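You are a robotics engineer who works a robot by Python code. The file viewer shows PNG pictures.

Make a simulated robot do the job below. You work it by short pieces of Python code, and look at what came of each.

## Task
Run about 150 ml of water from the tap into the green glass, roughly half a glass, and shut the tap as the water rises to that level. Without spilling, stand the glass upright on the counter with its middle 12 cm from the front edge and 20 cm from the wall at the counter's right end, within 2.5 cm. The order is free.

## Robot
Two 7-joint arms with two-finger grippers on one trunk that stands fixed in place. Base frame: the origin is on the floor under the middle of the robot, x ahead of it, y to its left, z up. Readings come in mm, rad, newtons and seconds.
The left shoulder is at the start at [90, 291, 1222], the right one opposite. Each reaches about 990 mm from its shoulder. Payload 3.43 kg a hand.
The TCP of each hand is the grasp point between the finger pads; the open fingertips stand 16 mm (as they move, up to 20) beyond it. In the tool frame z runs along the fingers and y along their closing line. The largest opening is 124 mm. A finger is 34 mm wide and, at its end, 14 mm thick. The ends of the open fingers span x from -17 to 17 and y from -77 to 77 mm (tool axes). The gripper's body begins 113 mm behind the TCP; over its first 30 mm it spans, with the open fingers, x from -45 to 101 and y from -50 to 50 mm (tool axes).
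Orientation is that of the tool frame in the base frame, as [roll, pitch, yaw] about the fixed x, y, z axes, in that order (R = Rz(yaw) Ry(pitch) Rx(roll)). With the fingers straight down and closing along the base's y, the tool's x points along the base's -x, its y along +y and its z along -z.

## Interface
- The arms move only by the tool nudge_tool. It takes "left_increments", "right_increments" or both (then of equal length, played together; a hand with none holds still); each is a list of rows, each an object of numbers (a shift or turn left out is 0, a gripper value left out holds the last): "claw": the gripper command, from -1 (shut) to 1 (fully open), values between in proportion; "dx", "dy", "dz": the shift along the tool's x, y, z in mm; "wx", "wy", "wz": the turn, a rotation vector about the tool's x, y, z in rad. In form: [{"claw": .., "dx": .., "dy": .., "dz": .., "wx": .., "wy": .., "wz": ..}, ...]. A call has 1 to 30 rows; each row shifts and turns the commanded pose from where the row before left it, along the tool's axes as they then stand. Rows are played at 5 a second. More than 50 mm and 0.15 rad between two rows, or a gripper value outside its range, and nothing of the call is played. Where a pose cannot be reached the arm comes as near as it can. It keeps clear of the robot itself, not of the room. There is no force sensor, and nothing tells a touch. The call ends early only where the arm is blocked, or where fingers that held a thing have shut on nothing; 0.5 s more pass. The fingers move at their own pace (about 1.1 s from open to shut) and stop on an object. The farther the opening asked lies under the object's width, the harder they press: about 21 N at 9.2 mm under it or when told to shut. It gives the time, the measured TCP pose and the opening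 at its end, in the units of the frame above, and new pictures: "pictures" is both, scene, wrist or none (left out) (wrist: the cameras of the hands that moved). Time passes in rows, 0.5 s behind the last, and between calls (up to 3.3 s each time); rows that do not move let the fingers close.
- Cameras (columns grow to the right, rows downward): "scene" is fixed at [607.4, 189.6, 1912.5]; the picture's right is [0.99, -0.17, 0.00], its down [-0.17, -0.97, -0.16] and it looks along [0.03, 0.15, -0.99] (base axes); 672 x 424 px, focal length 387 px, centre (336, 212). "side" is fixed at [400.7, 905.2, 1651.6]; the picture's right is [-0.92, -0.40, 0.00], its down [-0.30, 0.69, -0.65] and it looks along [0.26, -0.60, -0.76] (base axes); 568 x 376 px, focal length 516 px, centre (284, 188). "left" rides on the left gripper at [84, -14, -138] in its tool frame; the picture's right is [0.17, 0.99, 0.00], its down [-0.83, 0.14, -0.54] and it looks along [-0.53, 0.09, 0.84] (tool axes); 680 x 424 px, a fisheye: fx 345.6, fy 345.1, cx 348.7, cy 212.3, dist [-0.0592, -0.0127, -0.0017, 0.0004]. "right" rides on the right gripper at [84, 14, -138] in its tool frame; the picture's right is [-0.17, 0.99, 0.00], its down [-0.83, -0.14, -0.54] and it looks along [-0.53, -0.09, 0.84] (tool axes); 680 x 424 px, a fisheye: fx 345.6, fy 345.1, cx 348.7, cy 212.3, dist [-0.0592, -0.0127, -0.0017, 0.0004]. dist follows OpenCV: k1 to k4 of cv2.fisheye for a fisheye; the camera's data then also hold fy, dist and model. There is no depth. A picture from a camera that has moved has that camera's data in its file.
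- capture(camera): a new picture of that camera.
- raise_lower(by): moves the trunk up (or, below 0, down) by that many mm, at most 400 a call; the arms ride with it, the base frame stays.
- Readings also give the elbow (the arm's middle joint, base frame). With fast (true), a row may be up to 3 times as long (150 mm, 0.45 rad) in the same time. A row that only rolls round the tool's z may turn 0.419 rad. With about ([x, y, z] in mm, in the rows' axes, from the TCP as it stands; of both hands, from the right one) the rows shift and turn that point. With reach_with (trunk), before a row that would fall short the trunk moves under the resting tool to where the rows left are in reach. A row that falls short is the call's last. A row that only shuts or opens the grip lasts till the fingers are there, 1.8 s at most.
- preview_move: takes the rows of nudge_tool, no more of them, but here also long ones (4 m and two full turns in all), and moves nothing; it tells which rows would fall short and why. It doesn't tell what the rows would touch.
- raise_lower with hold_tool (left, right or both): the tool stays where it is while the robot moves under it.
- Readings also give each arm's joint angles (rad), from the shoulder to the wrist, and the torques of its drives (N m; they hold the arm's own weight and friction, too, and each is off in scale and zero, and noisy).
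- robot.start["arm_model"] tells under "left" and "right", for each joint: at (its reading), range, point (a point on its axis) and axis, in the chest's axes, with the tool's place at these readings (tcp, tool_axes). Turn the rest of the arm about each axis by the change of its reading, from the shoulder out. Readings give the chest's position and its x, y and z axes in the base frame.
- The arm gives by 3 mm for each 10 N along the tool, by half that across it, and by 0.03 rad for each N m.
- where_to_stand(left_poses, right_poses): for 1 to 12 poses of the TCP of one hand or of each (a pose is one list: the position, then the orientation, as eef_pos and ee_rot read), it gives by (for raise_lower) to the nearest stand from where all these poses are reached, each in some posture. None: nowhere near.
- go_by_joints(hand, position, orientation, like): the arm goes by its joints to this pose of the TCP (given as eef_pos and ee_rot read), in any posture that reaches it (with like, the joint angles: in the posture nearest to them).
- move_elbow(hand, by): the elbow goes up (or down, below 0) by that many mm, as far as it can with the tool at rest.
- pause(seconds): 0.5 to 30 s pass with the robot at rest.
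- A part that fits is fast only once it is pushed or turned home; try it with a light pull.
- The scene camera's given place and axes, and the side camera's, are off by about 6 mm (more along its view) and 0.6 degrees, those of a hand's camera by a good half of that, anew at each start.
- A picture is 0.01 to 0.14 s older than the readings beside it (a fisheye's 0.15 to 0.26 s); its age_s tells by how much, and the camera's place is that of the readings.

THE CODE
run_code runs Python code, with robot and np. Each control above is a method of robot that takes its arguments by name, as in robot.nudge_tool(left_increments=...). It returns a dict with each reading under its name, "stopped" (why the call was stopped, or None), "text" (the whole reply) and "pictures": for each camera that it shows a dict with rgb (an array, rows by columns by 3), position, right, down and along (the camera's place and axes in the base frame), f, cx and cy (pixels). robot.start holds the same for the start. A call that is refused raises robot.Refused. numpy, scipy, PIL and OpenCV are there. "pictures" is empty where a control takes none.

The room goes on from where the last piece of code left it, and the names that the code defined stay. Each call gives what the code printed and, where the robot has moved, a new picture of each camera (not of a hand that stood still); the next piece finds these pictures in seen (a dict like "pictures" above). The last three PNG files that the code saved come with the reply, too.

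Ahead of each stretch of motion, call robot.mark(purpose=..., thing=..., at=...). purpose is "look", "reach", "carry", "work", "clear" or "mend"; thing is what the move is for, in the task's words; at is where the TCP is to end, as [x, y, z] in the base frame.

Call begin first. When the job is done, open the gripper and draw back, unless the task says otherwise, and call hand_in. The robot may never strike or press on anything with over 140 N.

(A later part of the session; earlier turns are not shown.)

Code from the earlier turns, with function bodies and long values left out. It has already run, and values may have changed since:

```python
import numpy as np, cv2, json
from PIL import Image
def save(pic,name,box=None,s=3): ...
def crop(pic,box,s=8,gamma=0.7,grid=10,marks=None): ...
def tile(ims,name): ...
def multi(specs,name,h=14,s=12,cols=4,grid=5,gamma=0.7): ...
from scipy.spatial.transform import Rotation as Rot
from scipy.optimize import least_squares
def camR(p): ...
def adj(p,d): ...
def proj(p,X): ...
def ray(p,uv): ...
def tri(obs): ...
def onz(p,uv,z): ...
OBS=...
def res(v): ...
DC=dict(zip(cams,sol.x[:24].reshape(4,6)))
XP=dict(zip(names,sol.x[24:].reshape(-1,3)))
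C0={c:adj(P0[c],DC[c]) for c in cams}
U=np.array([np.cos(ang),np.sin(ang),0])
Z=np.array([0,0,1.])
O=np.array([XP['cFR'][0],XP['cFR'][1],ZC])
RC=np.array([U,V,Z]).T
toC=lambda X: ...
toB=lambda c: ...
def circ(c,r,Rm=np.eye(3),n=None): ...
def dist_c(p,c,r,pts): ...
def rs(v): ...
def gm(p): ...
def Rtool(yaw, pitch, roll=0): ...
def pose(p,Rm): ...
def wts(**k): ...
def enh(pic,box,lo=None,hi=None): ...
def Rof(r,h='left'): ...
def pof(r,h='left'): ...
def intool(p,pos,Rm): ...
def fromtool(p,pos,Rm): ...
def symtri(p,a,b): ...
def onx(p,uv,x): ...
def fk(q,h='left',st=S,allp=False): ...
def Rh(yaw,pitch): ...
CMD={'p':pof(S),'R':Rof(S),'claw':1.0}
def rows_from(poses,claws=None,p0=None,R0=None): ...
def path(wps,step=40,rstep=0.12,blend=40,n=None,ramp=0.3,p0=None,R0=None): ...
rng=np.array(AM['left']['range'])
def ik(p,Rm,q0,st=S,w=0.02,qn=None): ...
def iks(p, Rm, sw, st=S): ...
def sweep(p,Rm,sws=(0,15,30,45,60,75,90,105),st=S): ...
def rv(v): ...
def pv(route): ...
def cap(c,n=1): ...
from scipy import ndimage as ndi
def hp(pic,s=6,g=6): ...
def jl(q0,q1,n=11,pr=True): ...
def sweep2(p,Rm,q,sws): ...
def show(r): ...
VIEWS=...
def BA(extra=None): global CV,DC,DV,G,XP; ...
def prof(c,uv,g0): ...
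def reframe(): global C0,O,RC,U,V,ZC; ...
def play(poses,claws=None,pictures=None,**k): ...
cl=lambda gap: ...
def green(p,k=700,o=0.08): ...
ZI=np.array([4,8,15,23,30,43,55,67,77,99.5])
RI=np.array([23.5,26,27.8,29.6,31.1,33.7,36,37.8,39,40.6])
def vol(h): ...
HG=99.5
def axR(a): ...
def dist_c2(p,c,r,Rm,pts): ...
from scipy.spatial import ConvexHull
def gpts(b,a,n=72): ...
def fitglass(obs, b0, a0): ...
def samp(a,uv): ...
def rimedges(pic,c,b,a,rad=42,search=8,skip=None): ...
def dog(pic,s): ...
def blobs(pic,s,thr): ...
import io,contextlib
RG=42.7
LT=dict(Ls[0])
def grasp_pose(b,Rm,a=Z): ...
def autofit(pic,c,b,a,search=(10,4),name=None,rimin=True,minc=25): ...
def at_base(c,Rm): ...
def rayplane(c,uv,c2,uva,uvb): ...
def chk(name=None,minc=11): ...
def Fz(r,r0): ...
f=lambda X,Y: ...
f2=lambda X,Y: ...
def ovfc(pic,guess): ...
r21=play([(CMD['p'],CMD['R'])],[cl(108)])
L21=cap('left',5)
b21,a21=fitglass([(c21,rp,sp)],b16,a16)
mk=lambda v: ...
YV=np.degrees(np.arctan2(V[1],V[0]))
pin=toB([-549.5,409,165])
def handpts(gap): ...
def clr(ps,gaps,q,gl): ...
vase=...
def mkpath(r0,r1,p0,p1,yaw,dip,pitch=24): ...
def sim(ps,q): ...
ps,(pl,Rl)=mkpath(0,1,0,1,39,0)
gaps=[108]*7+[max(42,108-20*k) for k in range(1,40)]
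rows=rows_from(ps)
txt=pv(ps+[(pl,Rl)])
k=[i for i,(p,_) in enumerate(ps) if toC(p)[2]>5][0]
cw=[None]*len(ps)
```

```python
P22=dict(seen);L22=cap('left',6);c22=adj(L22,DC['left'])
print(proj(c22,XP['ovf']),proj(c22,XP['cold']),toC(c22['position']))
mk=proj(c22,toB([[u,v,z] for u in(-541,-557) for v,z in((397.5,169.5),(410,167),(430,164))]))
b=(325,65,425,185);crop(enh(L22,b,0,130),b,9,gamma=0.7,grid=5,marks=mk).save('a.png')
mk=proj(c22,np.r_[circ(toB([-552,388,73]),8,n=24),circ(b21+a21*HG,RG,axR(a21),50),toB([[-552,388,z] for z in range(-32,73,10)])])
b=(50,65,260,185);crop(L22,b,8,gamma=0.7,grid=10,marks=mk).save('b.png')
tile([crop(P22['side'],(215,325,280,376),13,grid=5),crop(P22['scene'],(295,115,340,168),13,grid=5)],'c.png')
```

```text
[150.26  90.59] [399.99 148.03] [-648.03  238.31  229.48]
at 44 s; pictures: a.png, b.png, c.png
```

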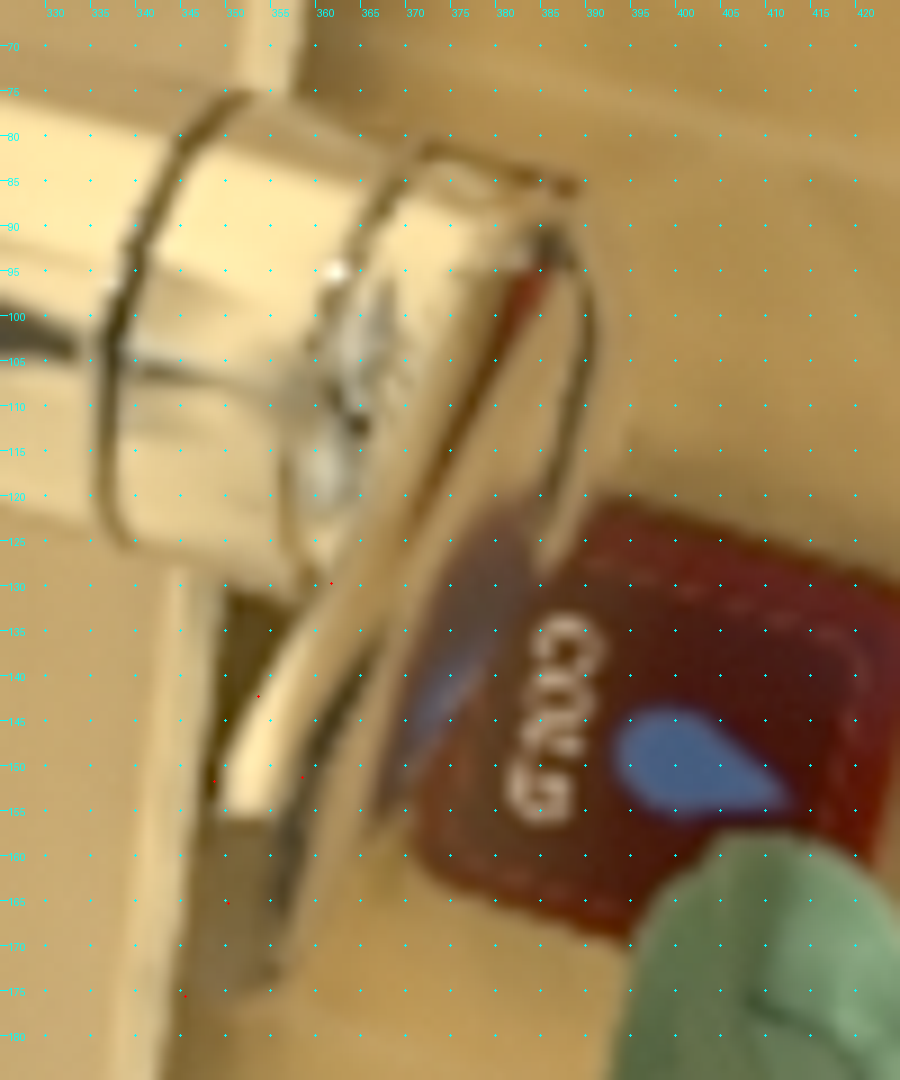

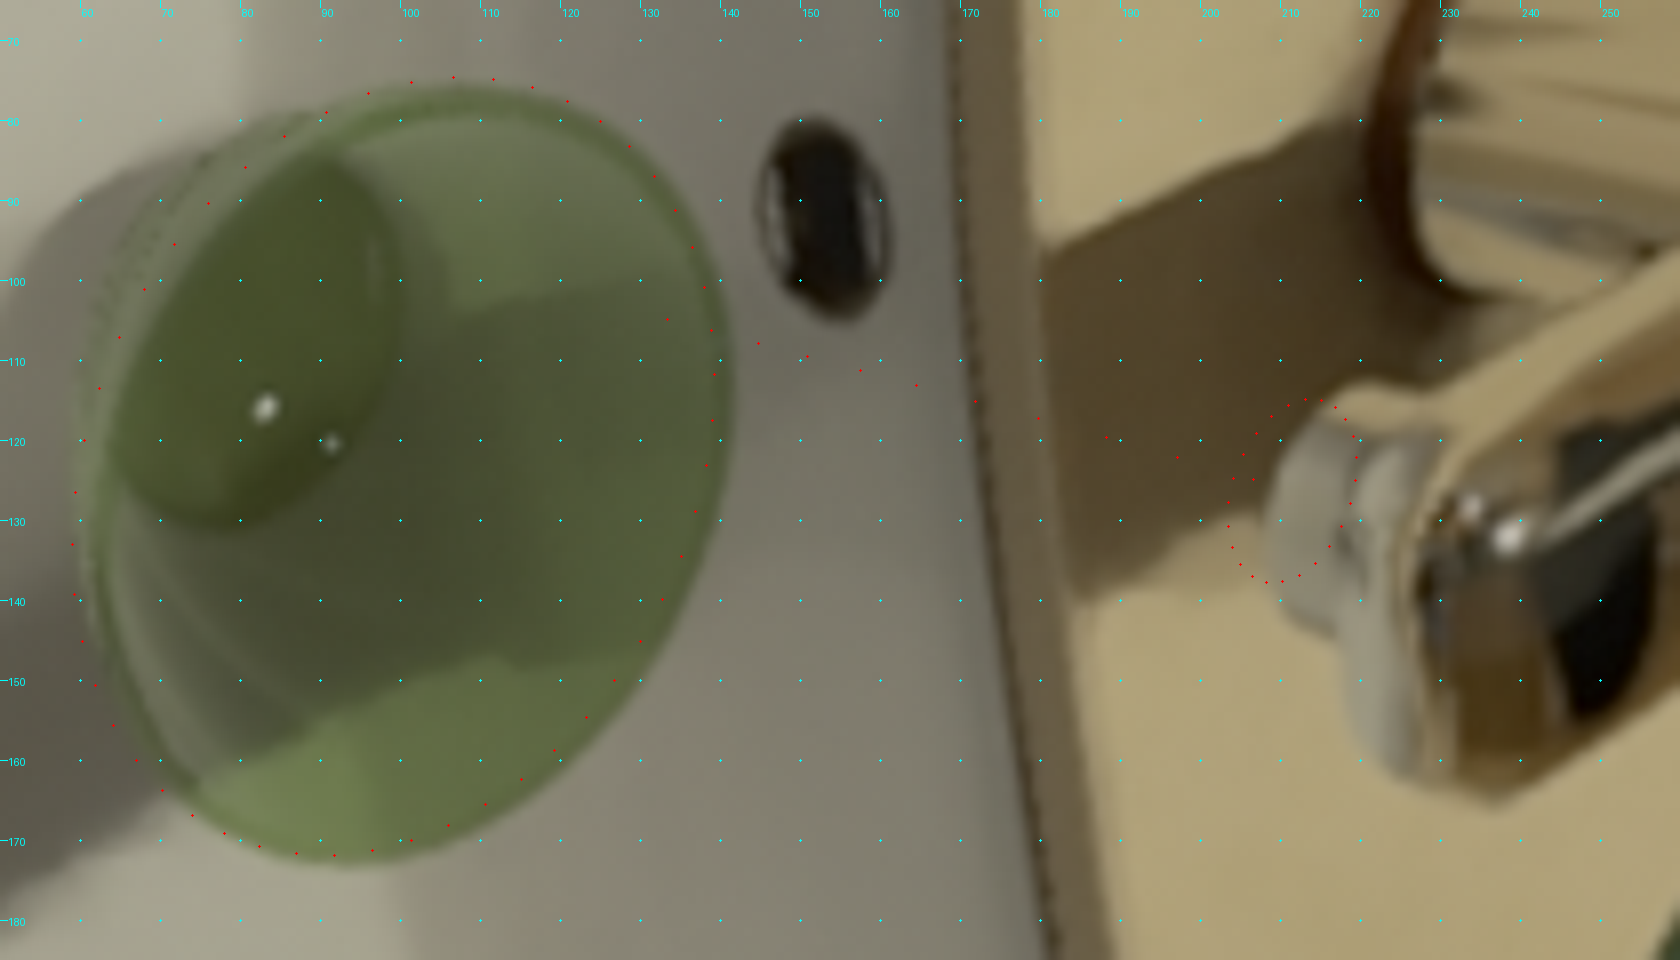

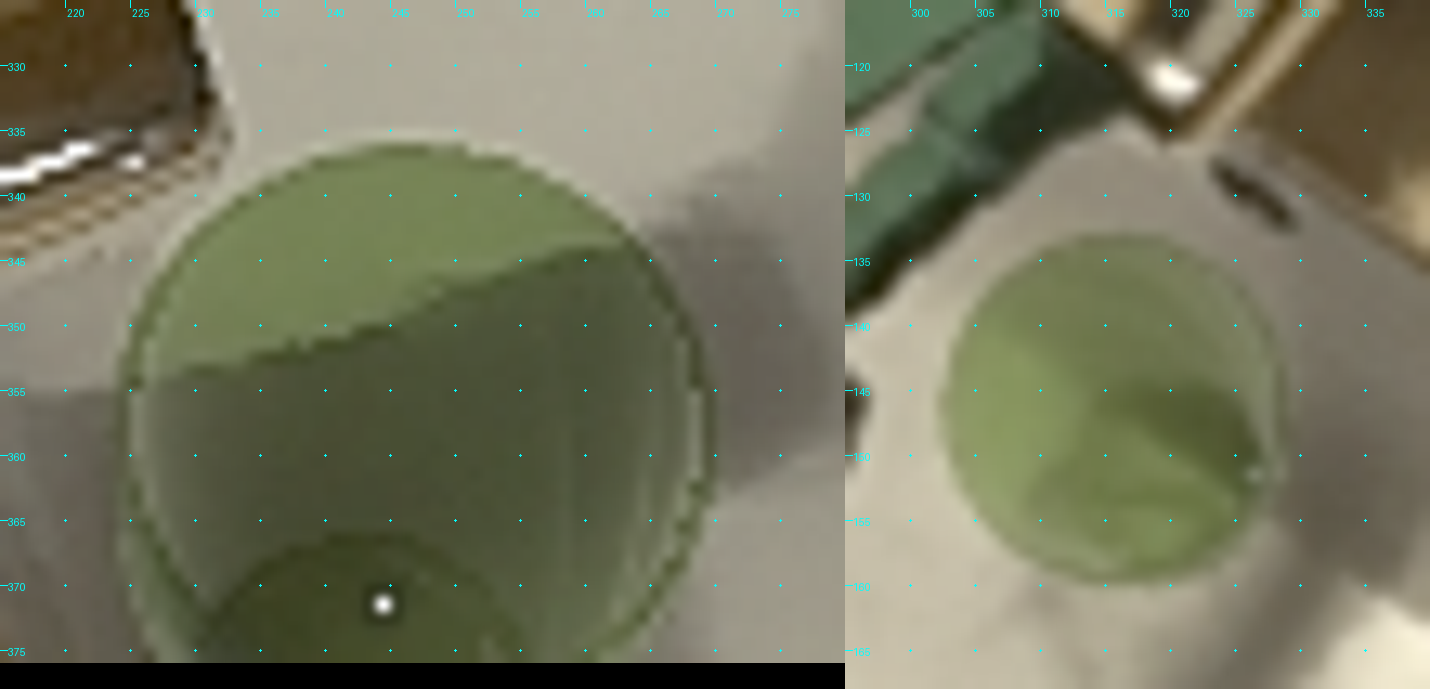

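```python
VIEWS.update(L22=('left',L22),L21=('left',L21));OBS['ovf']['L22']=(152.9,92.5);OBS['cold']['L22']=(401.3,150);OBS['ovf']['L21']=tuple(ovfc(L21,np.array([340.5,297.]))[:2])
OBS['levtip']={'scene':(321,107.3),'side':(212,311.5),'left':(395,298.8),'right':(663,192.5),'L22':(355,166)}
with contextlib.redirect_stdout(io.StringIO()): BA()
oldO=O.copy();reframe();c22=CV['L22'];print(O-oldO,DC['left'][:3],np.degrees(DC['left'][3:]),DV['L22'][:3])
for k in('ovf','cold','levtip'):print(k,toC(XP[k]),{c:round(float(np.linalg.norm(proj(CV[c],XP[k])-uv)),1) for c,uv in OBS[k].items()})
def ra(v):
    return dist_c2(c22,v[:3],v[3],np.eye(3),[(207.8,132),(209.5,123.5),(214,116),(220,112.3),(210,141),(215,144.5)])+[(proj(CV['L13'],circ(v[:3],v[3]))[:,0].max()-556.3),proj(CV['L13'],v[:3])[1]-345]+dist_c2(C0['side'],v[:3],v[3],np.eye(3),[(223.5,345),(227.5,342.8)])
s=least_squares(ra,np.r_[toB([-550,388,73]),11]);OUT=s.x[:3];print('outlet',toC(OUT),s.x[3],s.fun)
g=lambda X,Y:(50+X/8,65+Y/8)
bF,aF=fitglass([(c22,[g(737,385),g(470,85),g(340,871),g(650,175),g(712,270),g(700,560),g(610,720),g(480,828),g(200,818),g(120,700),g(90,570)],[g(75,400),g(120,245),g(220,147)]),
 (C0['side'],[(223.7,358),(246,335.8),(270,357),(264,343),(231,341.5),(264.5,373)],[]),(C0['scene'],[(302,146),(316,132.7),(329.4,146),(316,160.3),(325.5,137),(306,156)],[])],b21,a21)
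d=OUT-bF-aF*HG;t=(d@aF)/aF[2];hit=d-Z*t;print('stream radius at rim',np.linalg.norm(hit))
def onu(c,uv,u):
    o,d=ray(c,uv);o=toC(o);d=d@RC;return o+d*(u-o[0])/d[0]
print('under left edge',[onu(c22,uv,u).round(1) for uv,u in [((349,155),-557),((350.5,148),-558),((356,138),-559),((360,132),-560)]])
print('top left edge',[onu(c22,uv,u).round(1) for uv,u in [((356,156),-557),((360,146),-558),((366,137),-559),((373,118),-562),((381,102),-565)]])
print('top right edge',[onu(c22,uv,u).round(1) for uv,u in [((357,175),-541),((367,157),-539),((377,141),-537),((385,127),-534)]])
for z in(120,125,130,135,140):print(z,proj(c22,circ(toB([-549.5,497,z]),20))[:,0].min())
ct=lambda X:(X-c22['position'])@camR(c22)@camR(LT).T+LT['position']
print('lever tip in tool (via camera)',ct(XP['levtip']),'(via cmd)',(XP['levtip']-CMD['p'])@CMD['R'])
```

```text
ang -44.883690271407445
[-1.78 -0.05  2.6 ] [-1.11  5.06  0.73] [-0.11  0.3   0.15] [-0.72 -0.04 -0.12]
ovf [-551.56  415.7   -44.8 ] {'scene': 0.2, 'left': 0.4, 'right': 0.3, 'L5': 0.3, 'L13': 0.2, 'L22': 0.1, 'L21': 0.1}
cold [-465.05  600.74  154.82] {'scene': 0.1, 'left': 0.4, 'right': 0.5, 'L5': 0.4, 'L22': 0.4}
levtip [-548.08  395.94  170.58] {'scene': 0.2, 'side': 0.2, 'left': 1.2, 'right': 0.5, 'L22': 0.4}
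outlet [-548.84  390.23   72.33] 11.3939449545873 [-0.18 -0.01  0.16 -0.04 -0.25  0.25 -0.27  0.31 -0.6   0.02]
base [-545.34  366.62 -139.46] rim [-545.91  351.24  -41.16] axis [-0.01 -0.15  0.99] tilt 8.9 lowest -143.4 rms 0.39
stream radius at rim 39.570296143128985
under left edge [array([-557. ,  390.6,  168.3]), array([-558. ,  396.9,  166.2]), array([-559. ,  408.9,  164.3]), array([-560. ,  416.3,  163.7])]
top left edge [array([-557. ,  391.9,  171.9]), array([-558. ,  402.6,  169.7]), array([-559. ,  414. ,  168.7]), array([-562. ,  438.6,  163.4]), array([-565. ,  465.5,  159.1])]
top right edge [array([-541. ,  398.8,  171.8]), array([-539. ,  426.5,  167.5]), array([-537. ,  457.7,  163.4]), array([-534. ,  494. ,  157.8])]
120 337.0737889714996
125 342.6122351200677
130 348.21404920330724
135 353.8758945586898
140 359.59393388376236
lever tip in tool (via camera) [-1.54  3.75 39.33] (via cmd) [-2.37  2.13 35.66]
at 44 s; pictures: none, as the robot has not moved
```

```python
pl=CMD['p']+CMD['R']@np.array([-0.5,3.0,37]);Rl=CMD['R'].copy();print(toC(pl))
r23=play(path([(pl,Rl)],n=5),[cl(24)]+[None]*4)
L23=cap('left',5);c23=adj(L23,DC['left'])
b=(290,90,440,270);crop(enh(L23,b,0,130),b,6,gamma=0.7,grid=10).save('a.png')
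crop(cap('side'),(170,280,270,360),10).save('b.png')
```

```text
[-549.77  397.71  170.83]
t 45.3 stopped None pos [639.9 611.6 951.8] C [-548.66  397.43  169.74] gap 23.8
 err [ 0.59 -0.99 -1.09] rot err deg [-0.04  0.19  0.35]
 q [2.342, 1.25, -2.192, 1.993, -0.663, -1.213, 1.019] tau [16.71, -2.55, 9.75, 1.06, 0.72, -1.03, 0.03] elb [-860.  138.  454.] chest [72.0, -1.1, 1232.0]
at 45 s; pictures: scene, left, side, a.png, b.png
```

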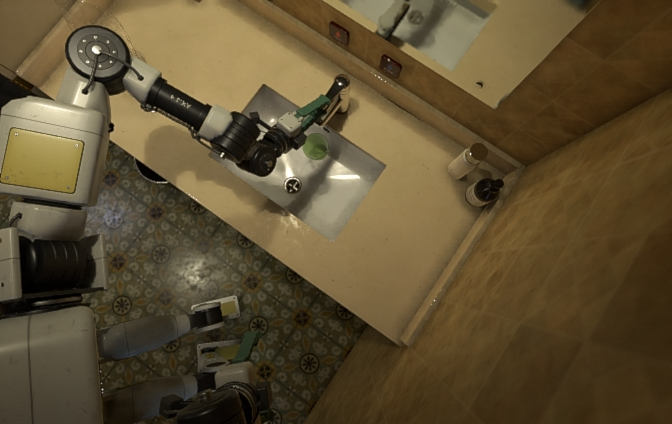

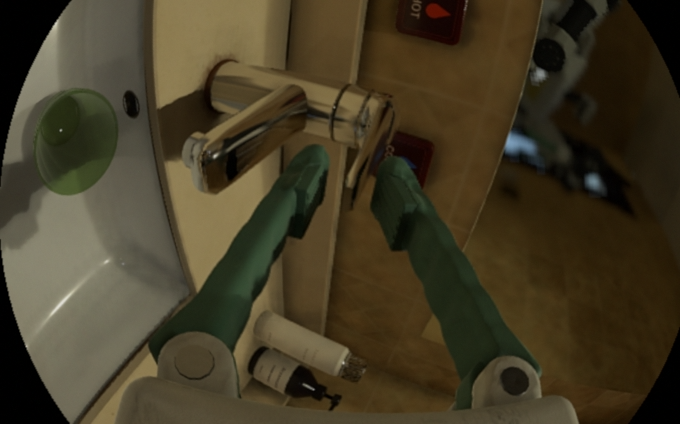

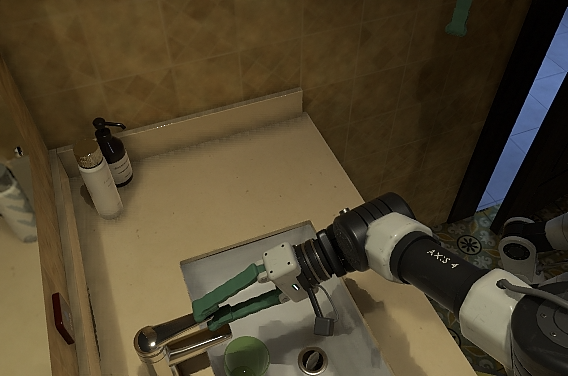

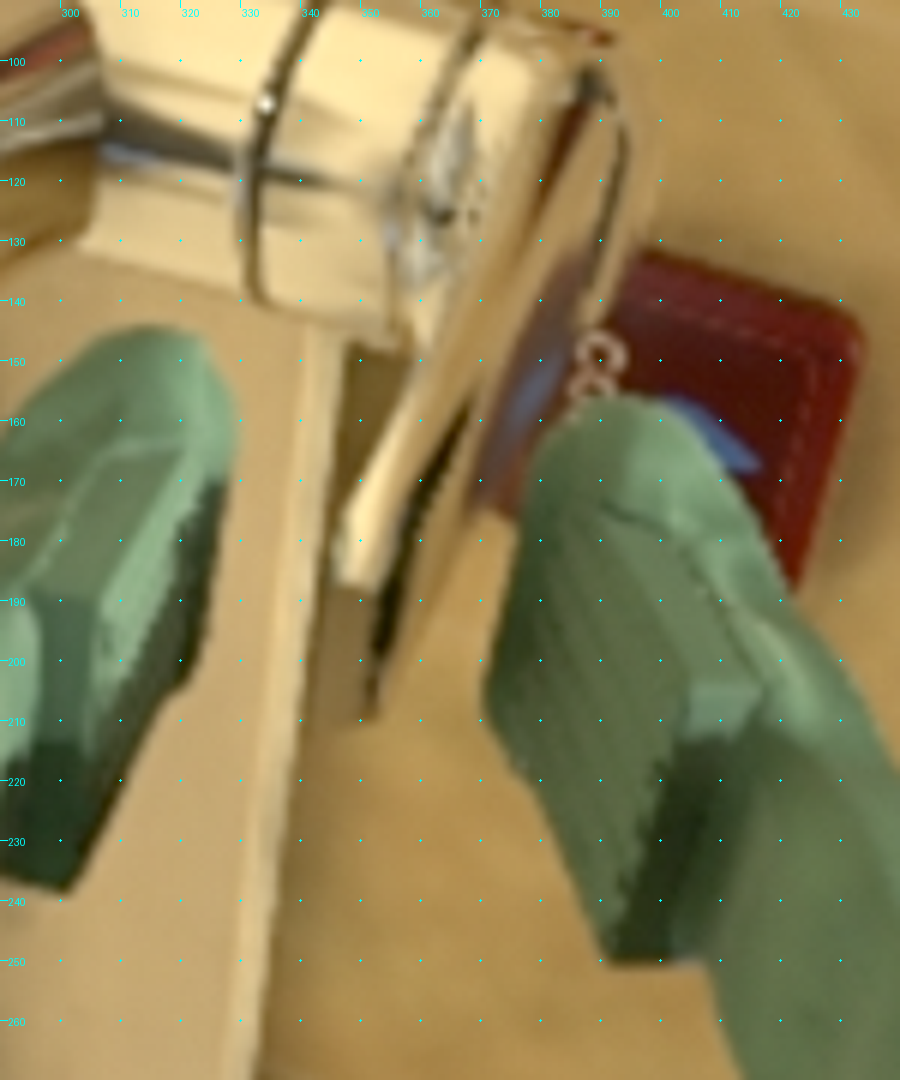

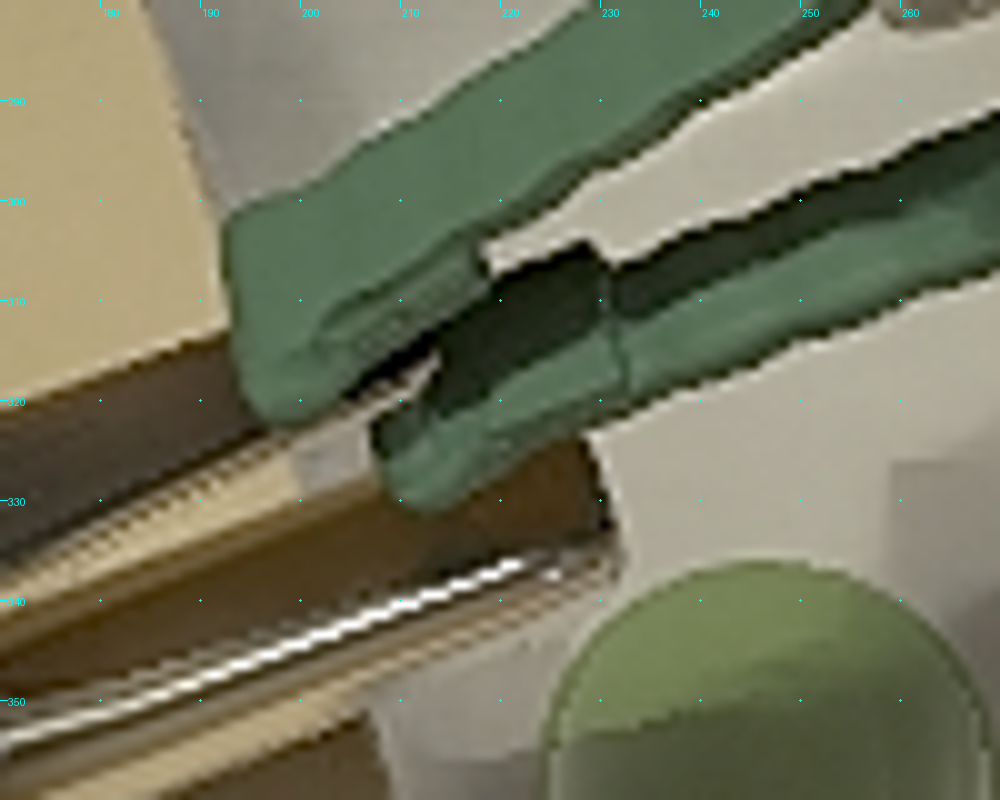

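```python
pl=pl+Rl[:,1]*1.2
r24=play([(pl,Rl),(pl,Rl)],[None,-1])
L24=cap('left',6);S24=cap('side',3);N24=cap('scene',3);R24=cap('right',5)
PIV=toB([-548.5,496,130]);pin=pl+Rl[:,2]*14;RAD=np.linalg.norm(pin-PIV)
def lev(s):
    return (PIV+Rot.from_rotvec(-U*s/RAD).apply(pin-PIV)-Rl[:,2]*14,Rl)
print(RAD,(lev(10)[0]-pl)@RC)
robot.mark(purpose='work',thing="the tap's lever, to run water into the green glass",at=[float(x) for x in lev(7)[0]])
r25=play([lev(1.5),lev(3)])
L25=cap('left',4)
b=(20,70,420,260);o=Image.new('RGB',(1400,1330));o.paste(crop(L24,b,3.5,gamma=0.6,grid=20),(0,0));o.paste(crop(L25,b,3.5,gamma=0.6,grid=20),(0,665));o.save('a.png')
```

```text
t 46.1 stopped None pos [639.7 612.5 954.4] C [-549.44  397.92  172.34] gap 6.7
 err [ 0.01 -0.39  0.41] rot err deg [-0.21  0.24 -0.11]
 q [2.332, 1.262, -2.168, 2.0, -0.649, -1.216, 0.997] tau [15.16, -2.62, 9.45, 1.74, 0.72, -0.84, -0.08] elb [-867.  138.  447.] chest [73.7, -0.0, 1230.8]
92.48419326627426 [0.   4.41 8.97]
t 46.8 stopped None pos [640.6 612.4 955.6] C [-548.73  398.49  173.54] gap 6.7
 err [ 0.05 -1.36 -1.13] rot err deg [-0.21  0.06 -0.09]
 q [2.33, 1.264, -2.159, 2.0, -0.665, -1.213, 1.005] tau [17.28, -1.94, 10.91, 1.08, 0.79, -1.4, -0.12] elb [-864.  136.  452.] chest [74.0, 0.3, 1230.7]
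at 47 s; pictures: scene, left, side, a.png
```

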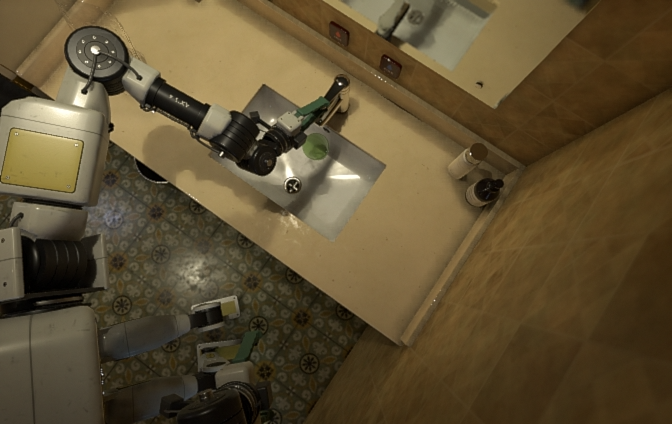

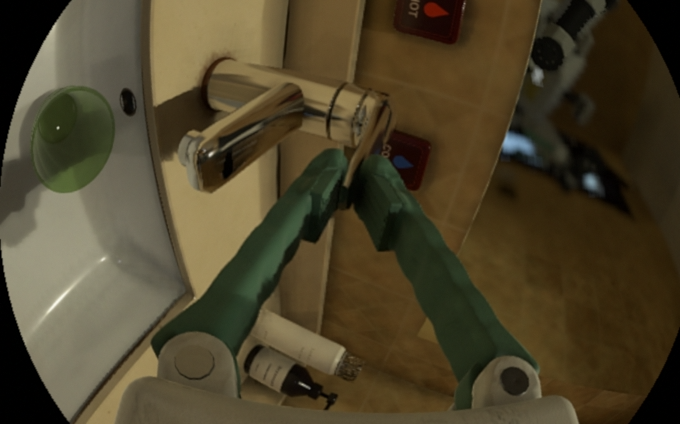

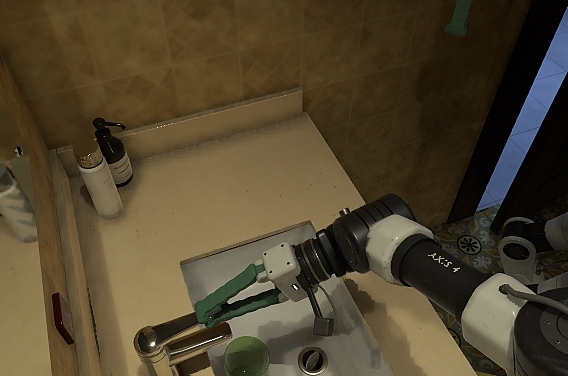

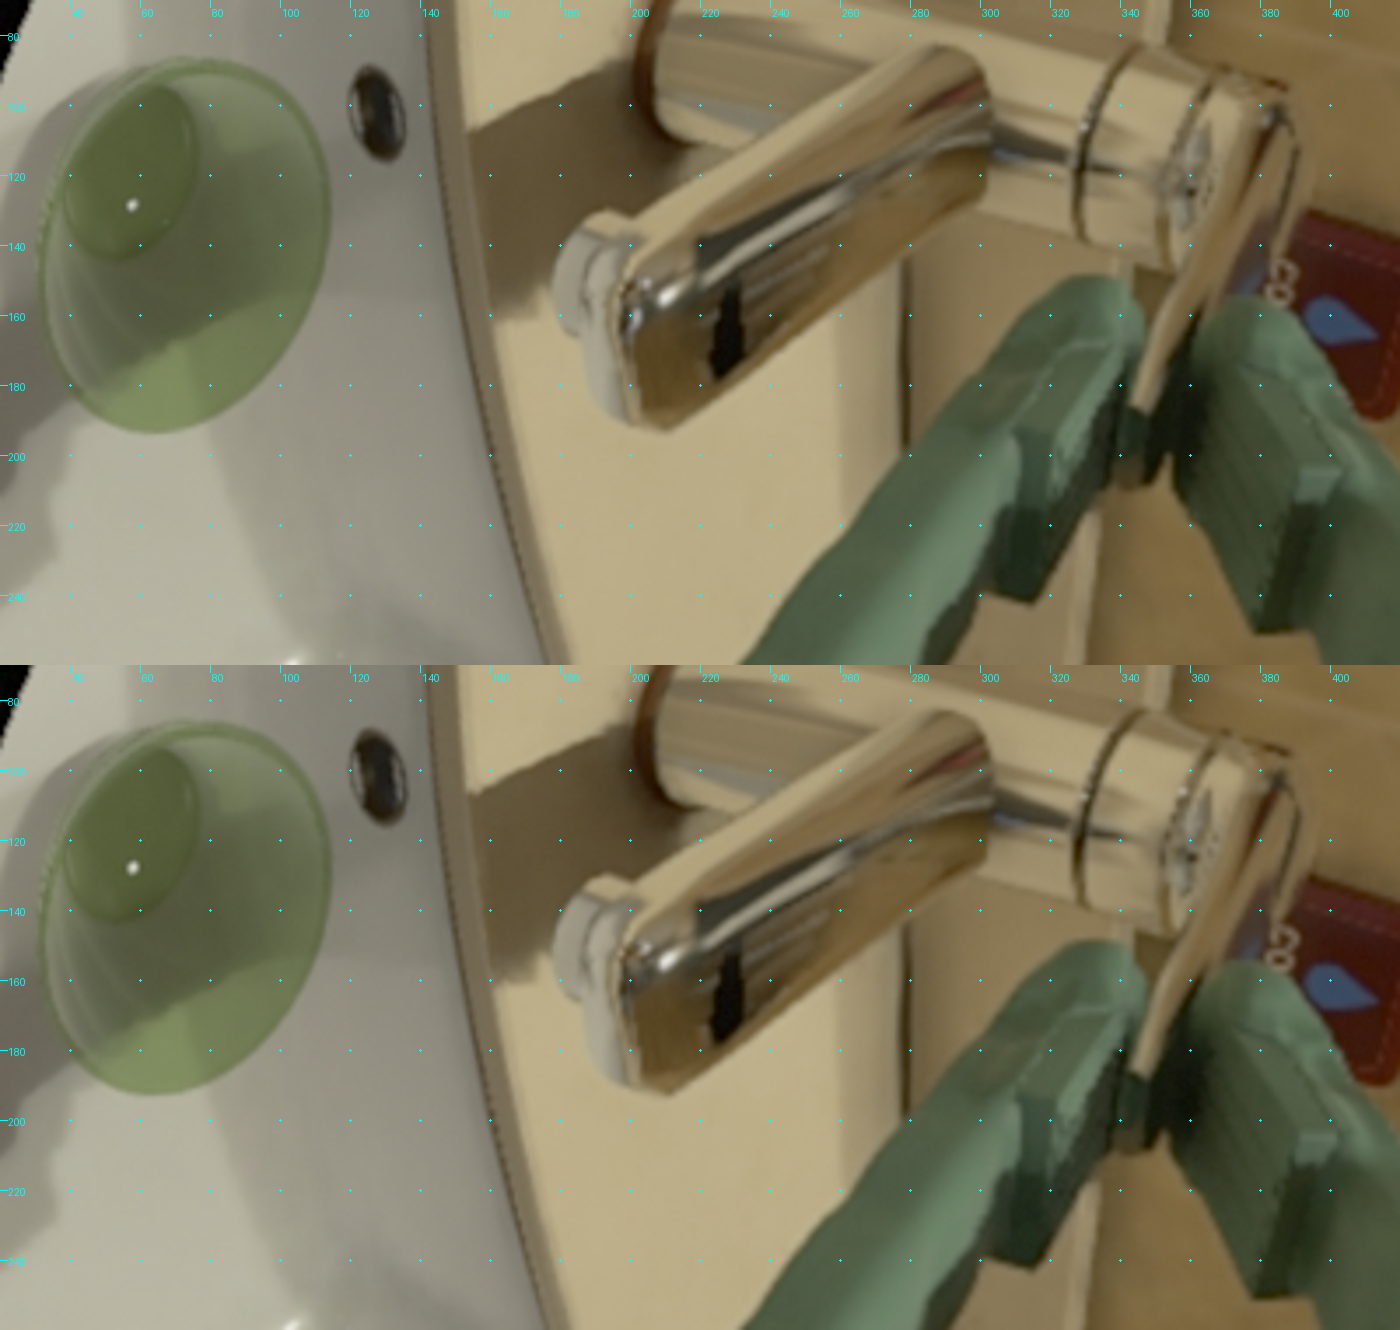

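```python
def gray(p): return np.log(np.asarray(p['rgb'],np.float32).mean(2)+8).astype(np.float32)
def shift(pa,pb,box):
    A=gray(pa)[box[1]:box[3],box[0]:box[2]];B=gray(pb);m=28
    x0=max(0,box[0]-m);y0=max(0,box[1]-m)
    cc=cv2.matchTemplate(B[y0:box[3]+m,x0:box[2]+m],A,cv2.TM_CCOEFF_NORMED);y,x=np.unravel_index(cc.argmax(),cc.shape)
    W=np.array([[1,0,x+x0],[0,1,y+y0]],np.float32)
    try:_,W=cv2.findTransformECC(A,B,W,cv2.MOTION_TRANSLATION,(3,60,1e-5),None,3)
    except cv2.error: pass
    return W[:,2]-box[:2]
def state(Lx):
    s1=shift(L24,Lx,(185,135,235,195));s2=shift(L24,Lx,(115,82,165,122));s3=shift(L24,Lx,(400,0,470,48))
    print('  shift spout',s1,'ovf',s2,'wall',s3);return s1
state(L25);sl_now=3
while sl_now<11:
    sl_now+=2.5;r26=play([lev(sl_now)]);L26=cap('left',4);s1=state(L26)
    if s1[0]<-2:break
print(sl_now)
o=Image.new('RGB',(1400,1330));o.paste(crop(L24,b,3.5,gamma=0.6,grid=20),(0,0));o.paste(crop(L26,b,3.5,gamma=0.6,grid=20),(0,665));o.save('a.png')
```

```text
shift spout [ 0.13 -0.23] ovf [ 0.28 -0.47] wall [0.6  0.41]
t 47.3 stopped None pos [640.7 612.3 957.6] C [-548.59  398.49  175.54] gap 6.2
 err [-0.62 -2.23 -1.38] rot err deg [-0.27  0.14 -0.19]
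 q [2.332, 1.265, -2.15, 1.998, -0.677, -1.208, 1.011] tau [17.19, -2.35, 11.09, 0.18, 0.83, -1.64, -0.1] elb [-864.  136.  452.] chest [73.5, -0.1, 1230.8]
  shift spout [-5.19 -1.22] ovf [-2.39 -0.93] wall [-2.91 -0.3 ]
5.5
at 48 s; pictures: scene, left, side, a.png
```

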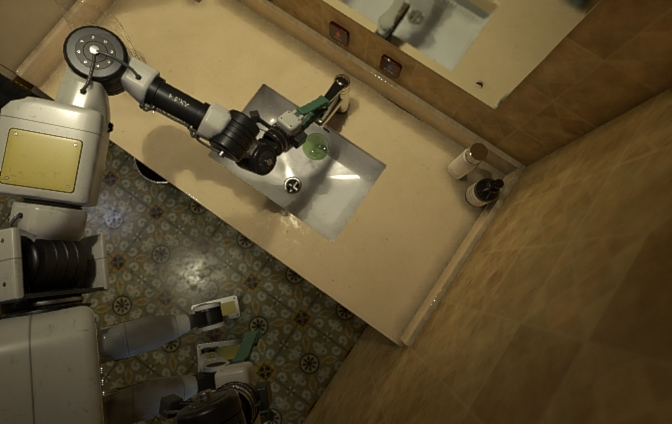

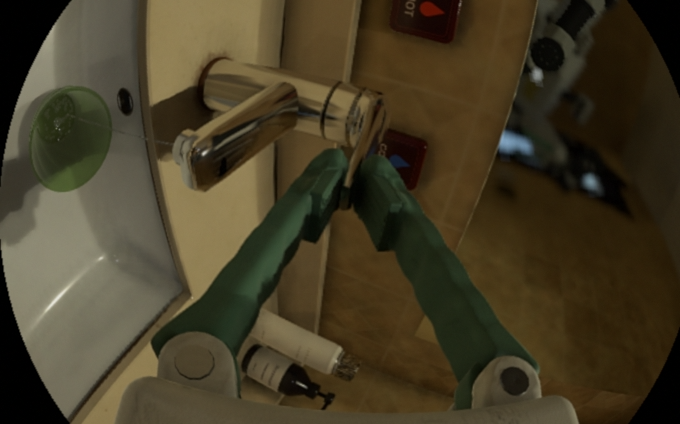

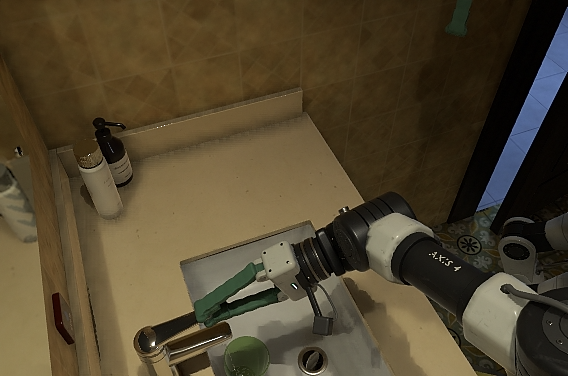

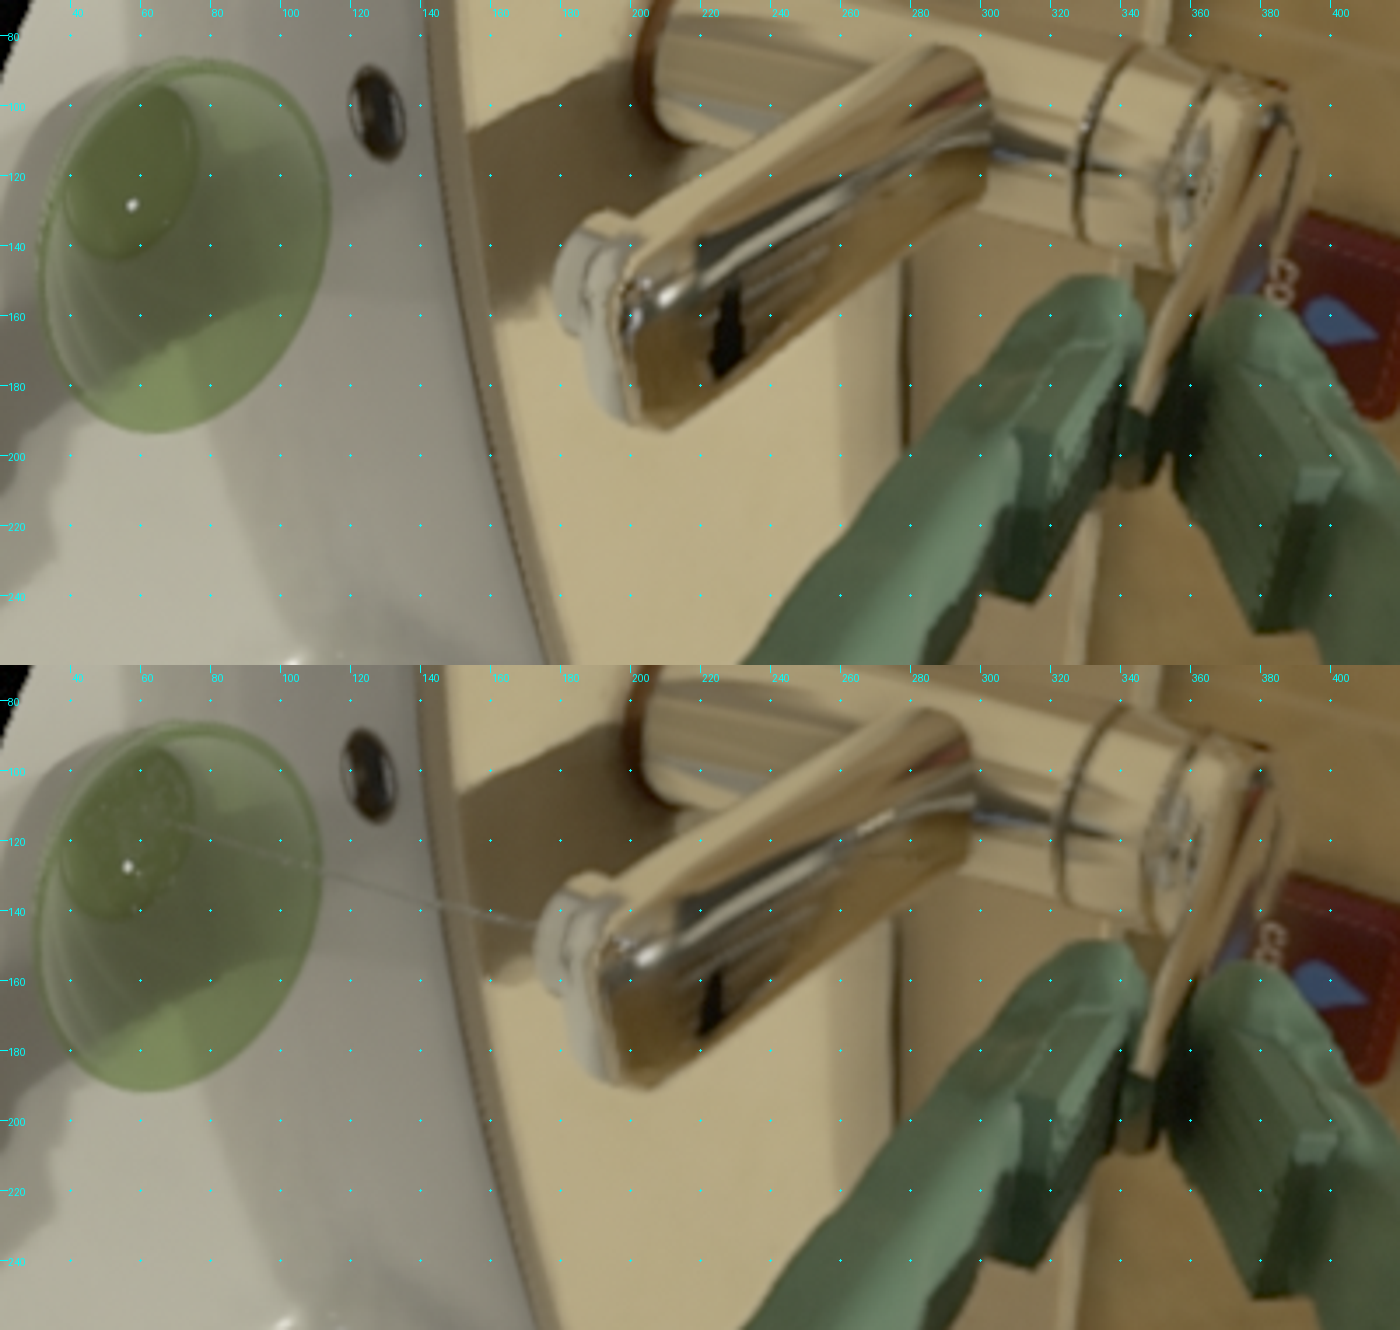

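```python
P26=dict(seen)
def wl(h,b=None,a=None,n=60):
    # water line for a level surface that crosses the glass's axis at h
    b=bF if b is None else b;a=aF if a is None else a
    Rm=axR(a);t=np.linspace(0,2*np.pi,n,endpoint=False);e=np.c_[np.cos(t),np.sin(t),0*t]@Rm.T;hh=np.full(n,float(h))
    for _ in range(5): r=np.interp(hh,ZI,RI);hh=h-r*e[:,2]/a[2]
    return b+hh[:,None]*a+r[:,None]*e
bx=(20,78,125,198)
tile([crop(enh(L24,bx,15,110),bx,7,gamma=0.9),crop(enh(P26['left'],bx,15,110),bx,7,gamma=0.9)],'a.png')
bs=(215,325,280,376);bn=(295,120,340,168)
tile([crop(P26['side'],bs,12,grid=5),crop(P26['scene'],bn,12,grid=5)],'b.png')
```

```text
at 48 s; pictures: a.png, b.png
```

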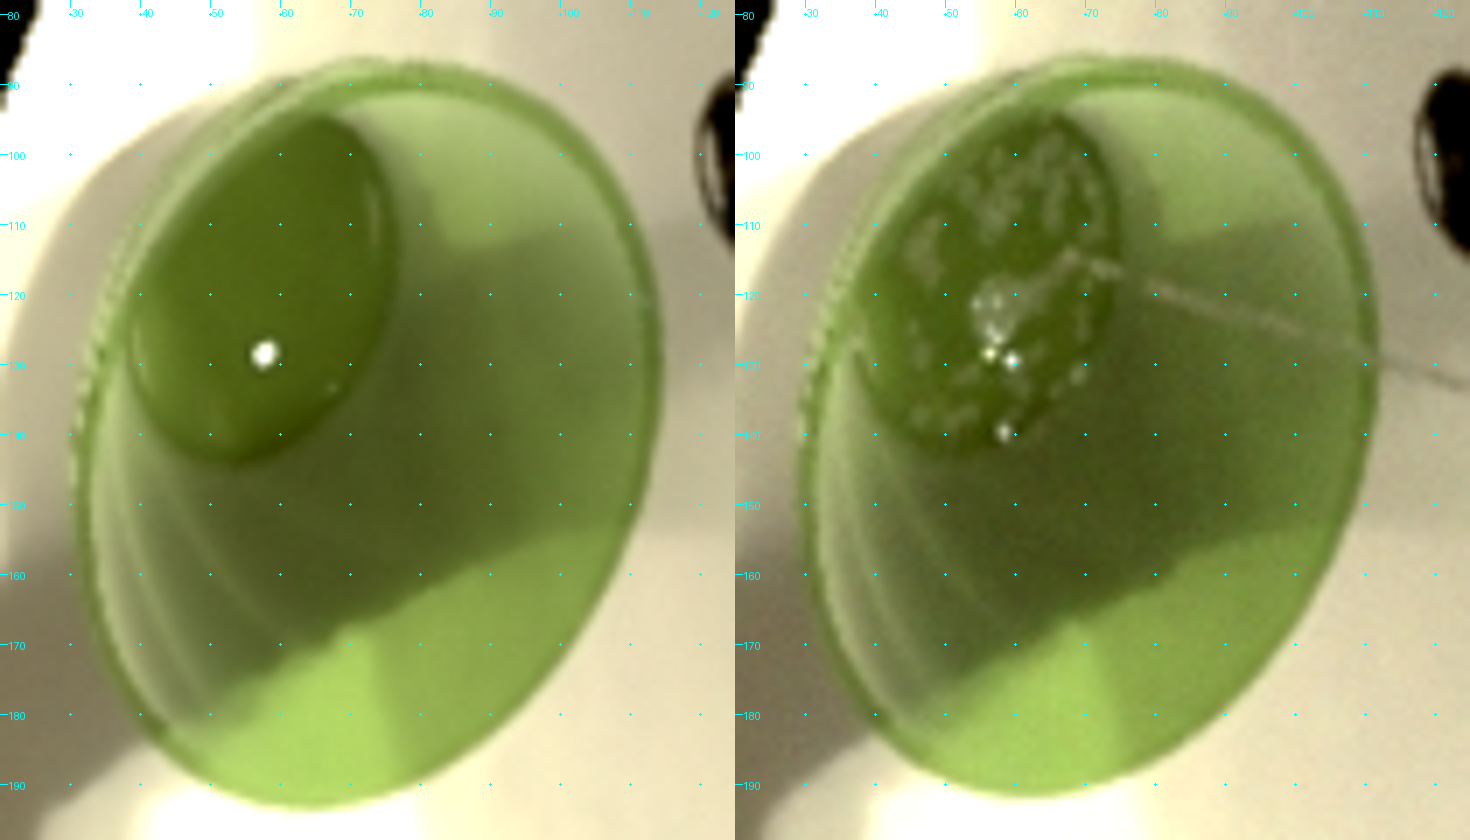

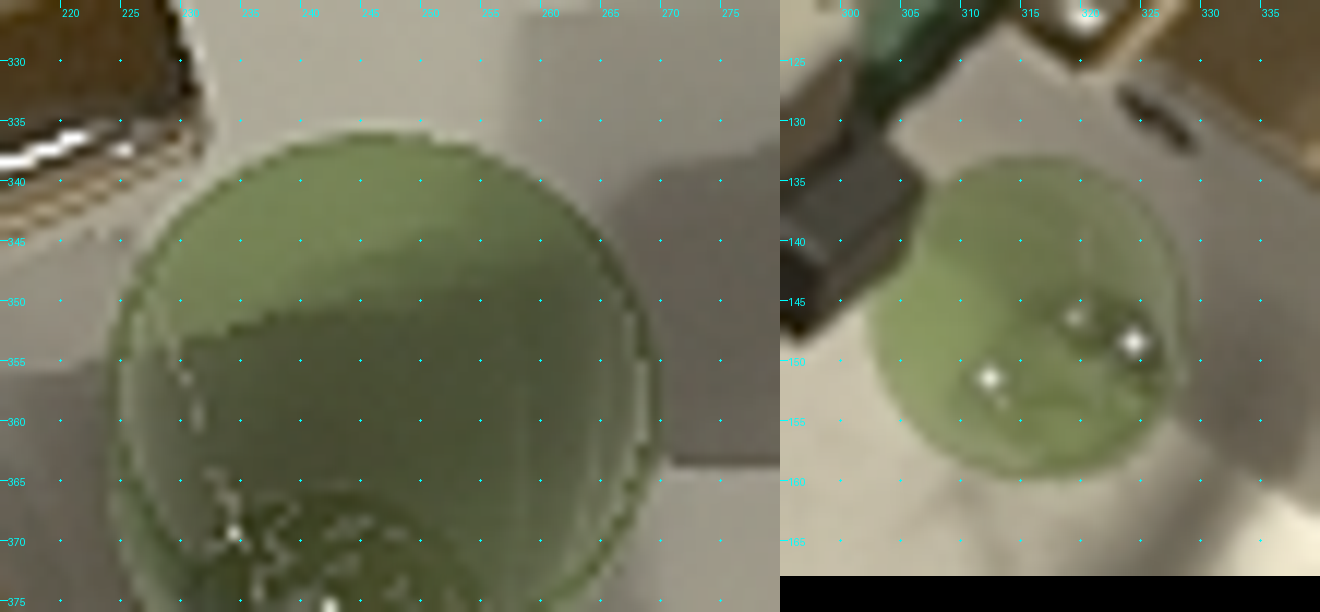

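```python
sl_now=8;r27=play([lev(sl_now)],pictures='wrist')
FR=[]
def grab(c='left'):
    r=robot.capture(camera=c);return r['pictures'][c],r['text']
for i in range(3):
    p,tx=grab();FR.append(p);print(tx)
r28=robot.pause(seconds=1.0);print(r28['clock'])
for i in range(3):
    p,tx=grab();FR.append(p)
tile([crop(enh(FR[0],bx,15,110),bx,7,gamma=0.9),crop(enh(FR[-1],bx,15,110),bx,7,gamma=0.9)],'a.png')
```

```text
t 51.9 stopped None pos [641.1 612.8 961.1] C [-548.66  399.12  179.04] gap 6.2
 err [-1.02 -2.54 -0.11] rot err deg [-0.27  0.14 -0.19]
 q [2.332, 1.267, -2.142, 1.998, -0.693, -1.204, 1.016] tau [17.07, -1.91, 10.93, -0.04, 0.98, -1.61, -0.18] elb [-866.  134.  450.] chest [73.6, -0.1, 1230.8]
taken
taken
taken
53.5
at 54 s; pictures: scene, side, a.png
```

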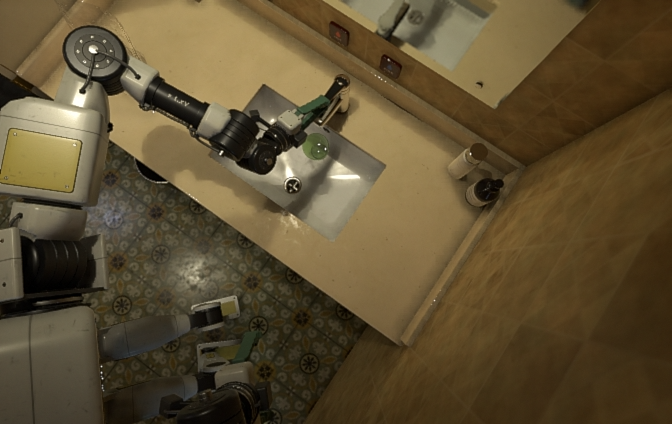

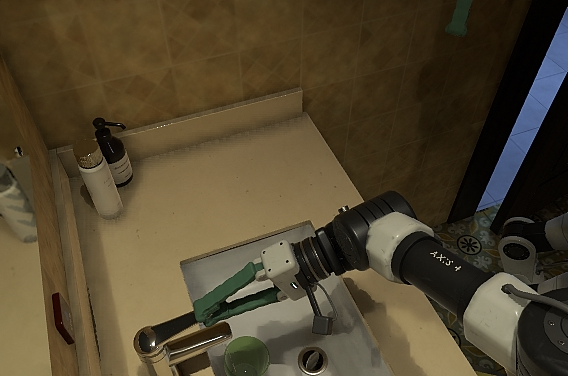

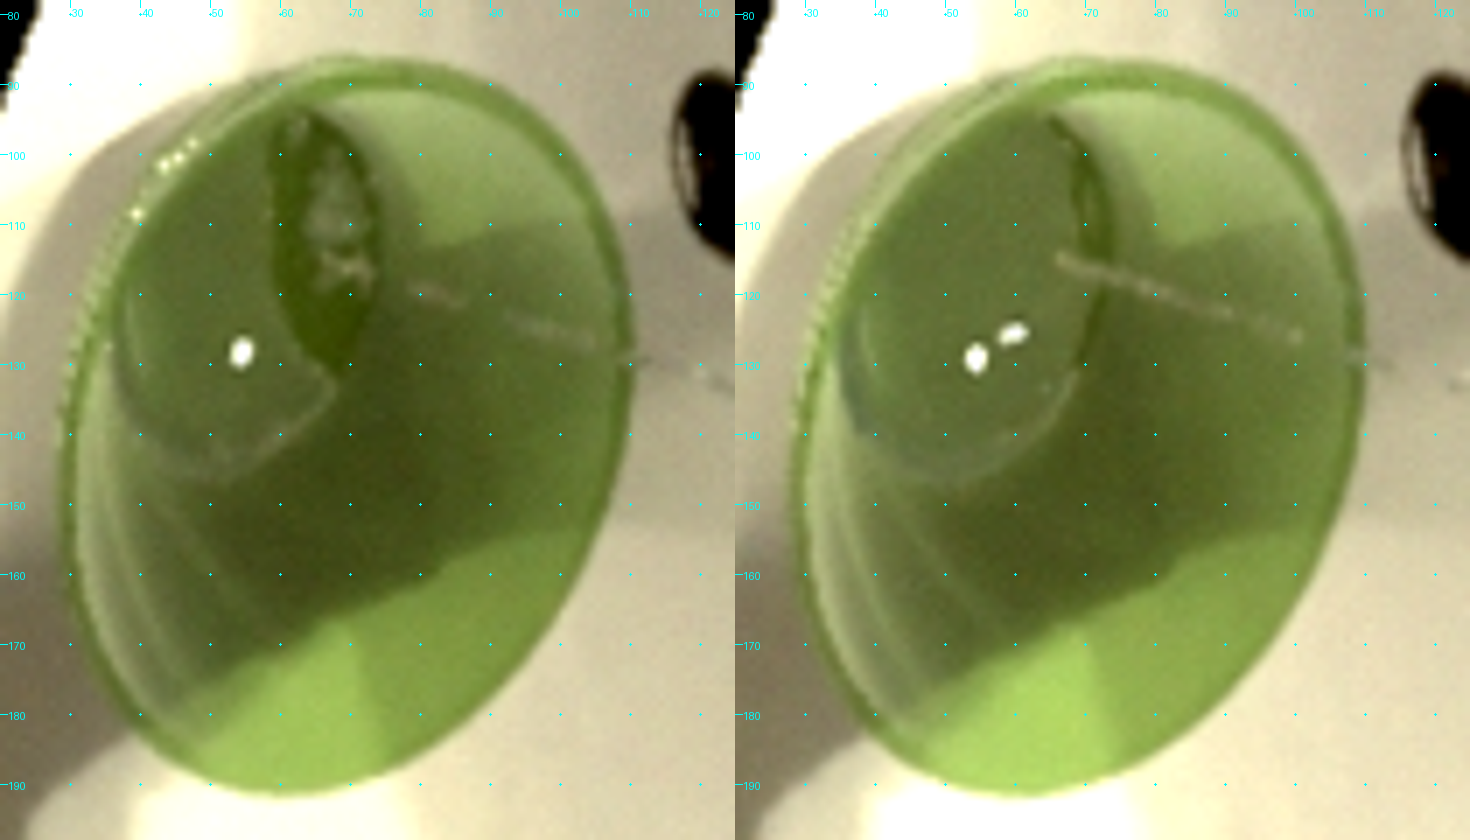

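```python
from scipy.optimize import minimize
RIM3=circ(bF+aF*HG,RG,axR(aF),72);HS=np.arange(6,80,0.5);WL=np.array([wl(h) for h in HS])
def normals(q):
    t=np.roll(q,-1,-2)-np.roll(q,1,-2);n=np.stack([t[...,1],-t[...,0]],-1);n/=np.linalg.norm(n,axis=-1,keepdims=True)
    return n*np.sign((n*(q-q.mean(-2,keepdims=True))).sum(-1))[...,None]
def level(p,cn='left',d=1.3):
    c=adj(p,DC[cn]);A=ndi.gaussian_filter(np.asarray(p['rgb'],np.float32),(0.6,0.6,0));gch=(A[...,1]-A[...,2])/(A.sum(2)+1)
    q=proj(c,RIM3);n=normals(q);g=np.arange(-6,6.01,0.25);D=np.stack(np.meshgrid(g,g),-1).reshape(-1,1,2)
    sc_=(samp(gch,q+D-n)-samp(gch,q+D+n)).mean(1);off=D[sc_.argmax(),0]
    W=proj(c,WL)+off;N=normals(W);E=ConvexHull(q+off).equations;ok=(W@E[:,:2].T+E[:,2]).max(-1)<-4*(1 if cn=='left' else .5)
    ok&=(W[...,1]<A.shape[0]-2)
    B=A[...,2];st=np.clip(samp(B,W-N*d)-samp(B,W+N*d),-12,12);s=(st*ok).sum(1)/np.maximum(ok.sum(1),1)
    i=s.argmax();return HS[i],s[i],W[i],q+off,off
sl_now=14;r29=play([lev(11),lev(14)])
LOG=[]
def meas(t=0.5):
    r=robot.pause(seconds=t);p,_=grab();h,s,W,q,off=level(p);LOG.append((r['clock'],h,vol(h),p));print('t',r['clock'],'h',h,'ml %.0f'%vol(h),'score %.1f'%s,off);return p,W,q
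for i in range(3):p,W,q=meas(0.7)
bx=(10,78,115,198)
tile([crop(enh(p,bx,15,110),bx,7,gamma=0.9),crop(enh(p,bx,15,110),bx,7,gamma=0.9,marks=np.r_[W,q])],'a.png')
```

```text
t 58.1 stopped None pos [641.  616.9 966.1] C [-551.62  401.96  184.04] gap 6.2
 err [-3.23 -0.55 -0.31] rot err deg [-0.27  0.24 -0.23]
 q [2.335, 1.271, -2.126, 1.997, -0.716, -1.196, 1.023] tau [17.76, -1.65, 11.22, -0.46, 0.88, -1.72, -0.19] elb [-866.  134.  452.] chest [73.2, -0.3, 1230.8]
t 58.9 h 16.0 ml 26 score 0.3 [0.5  0.75]
t 59.9 h 19.5 ml 35 score 0.6 [0.25 0.75]
t 60.8 h 21.5 ml 40 score 0.0 [0.25 0.75]
at 61 s; pictures: scene, left, side, a.png
```

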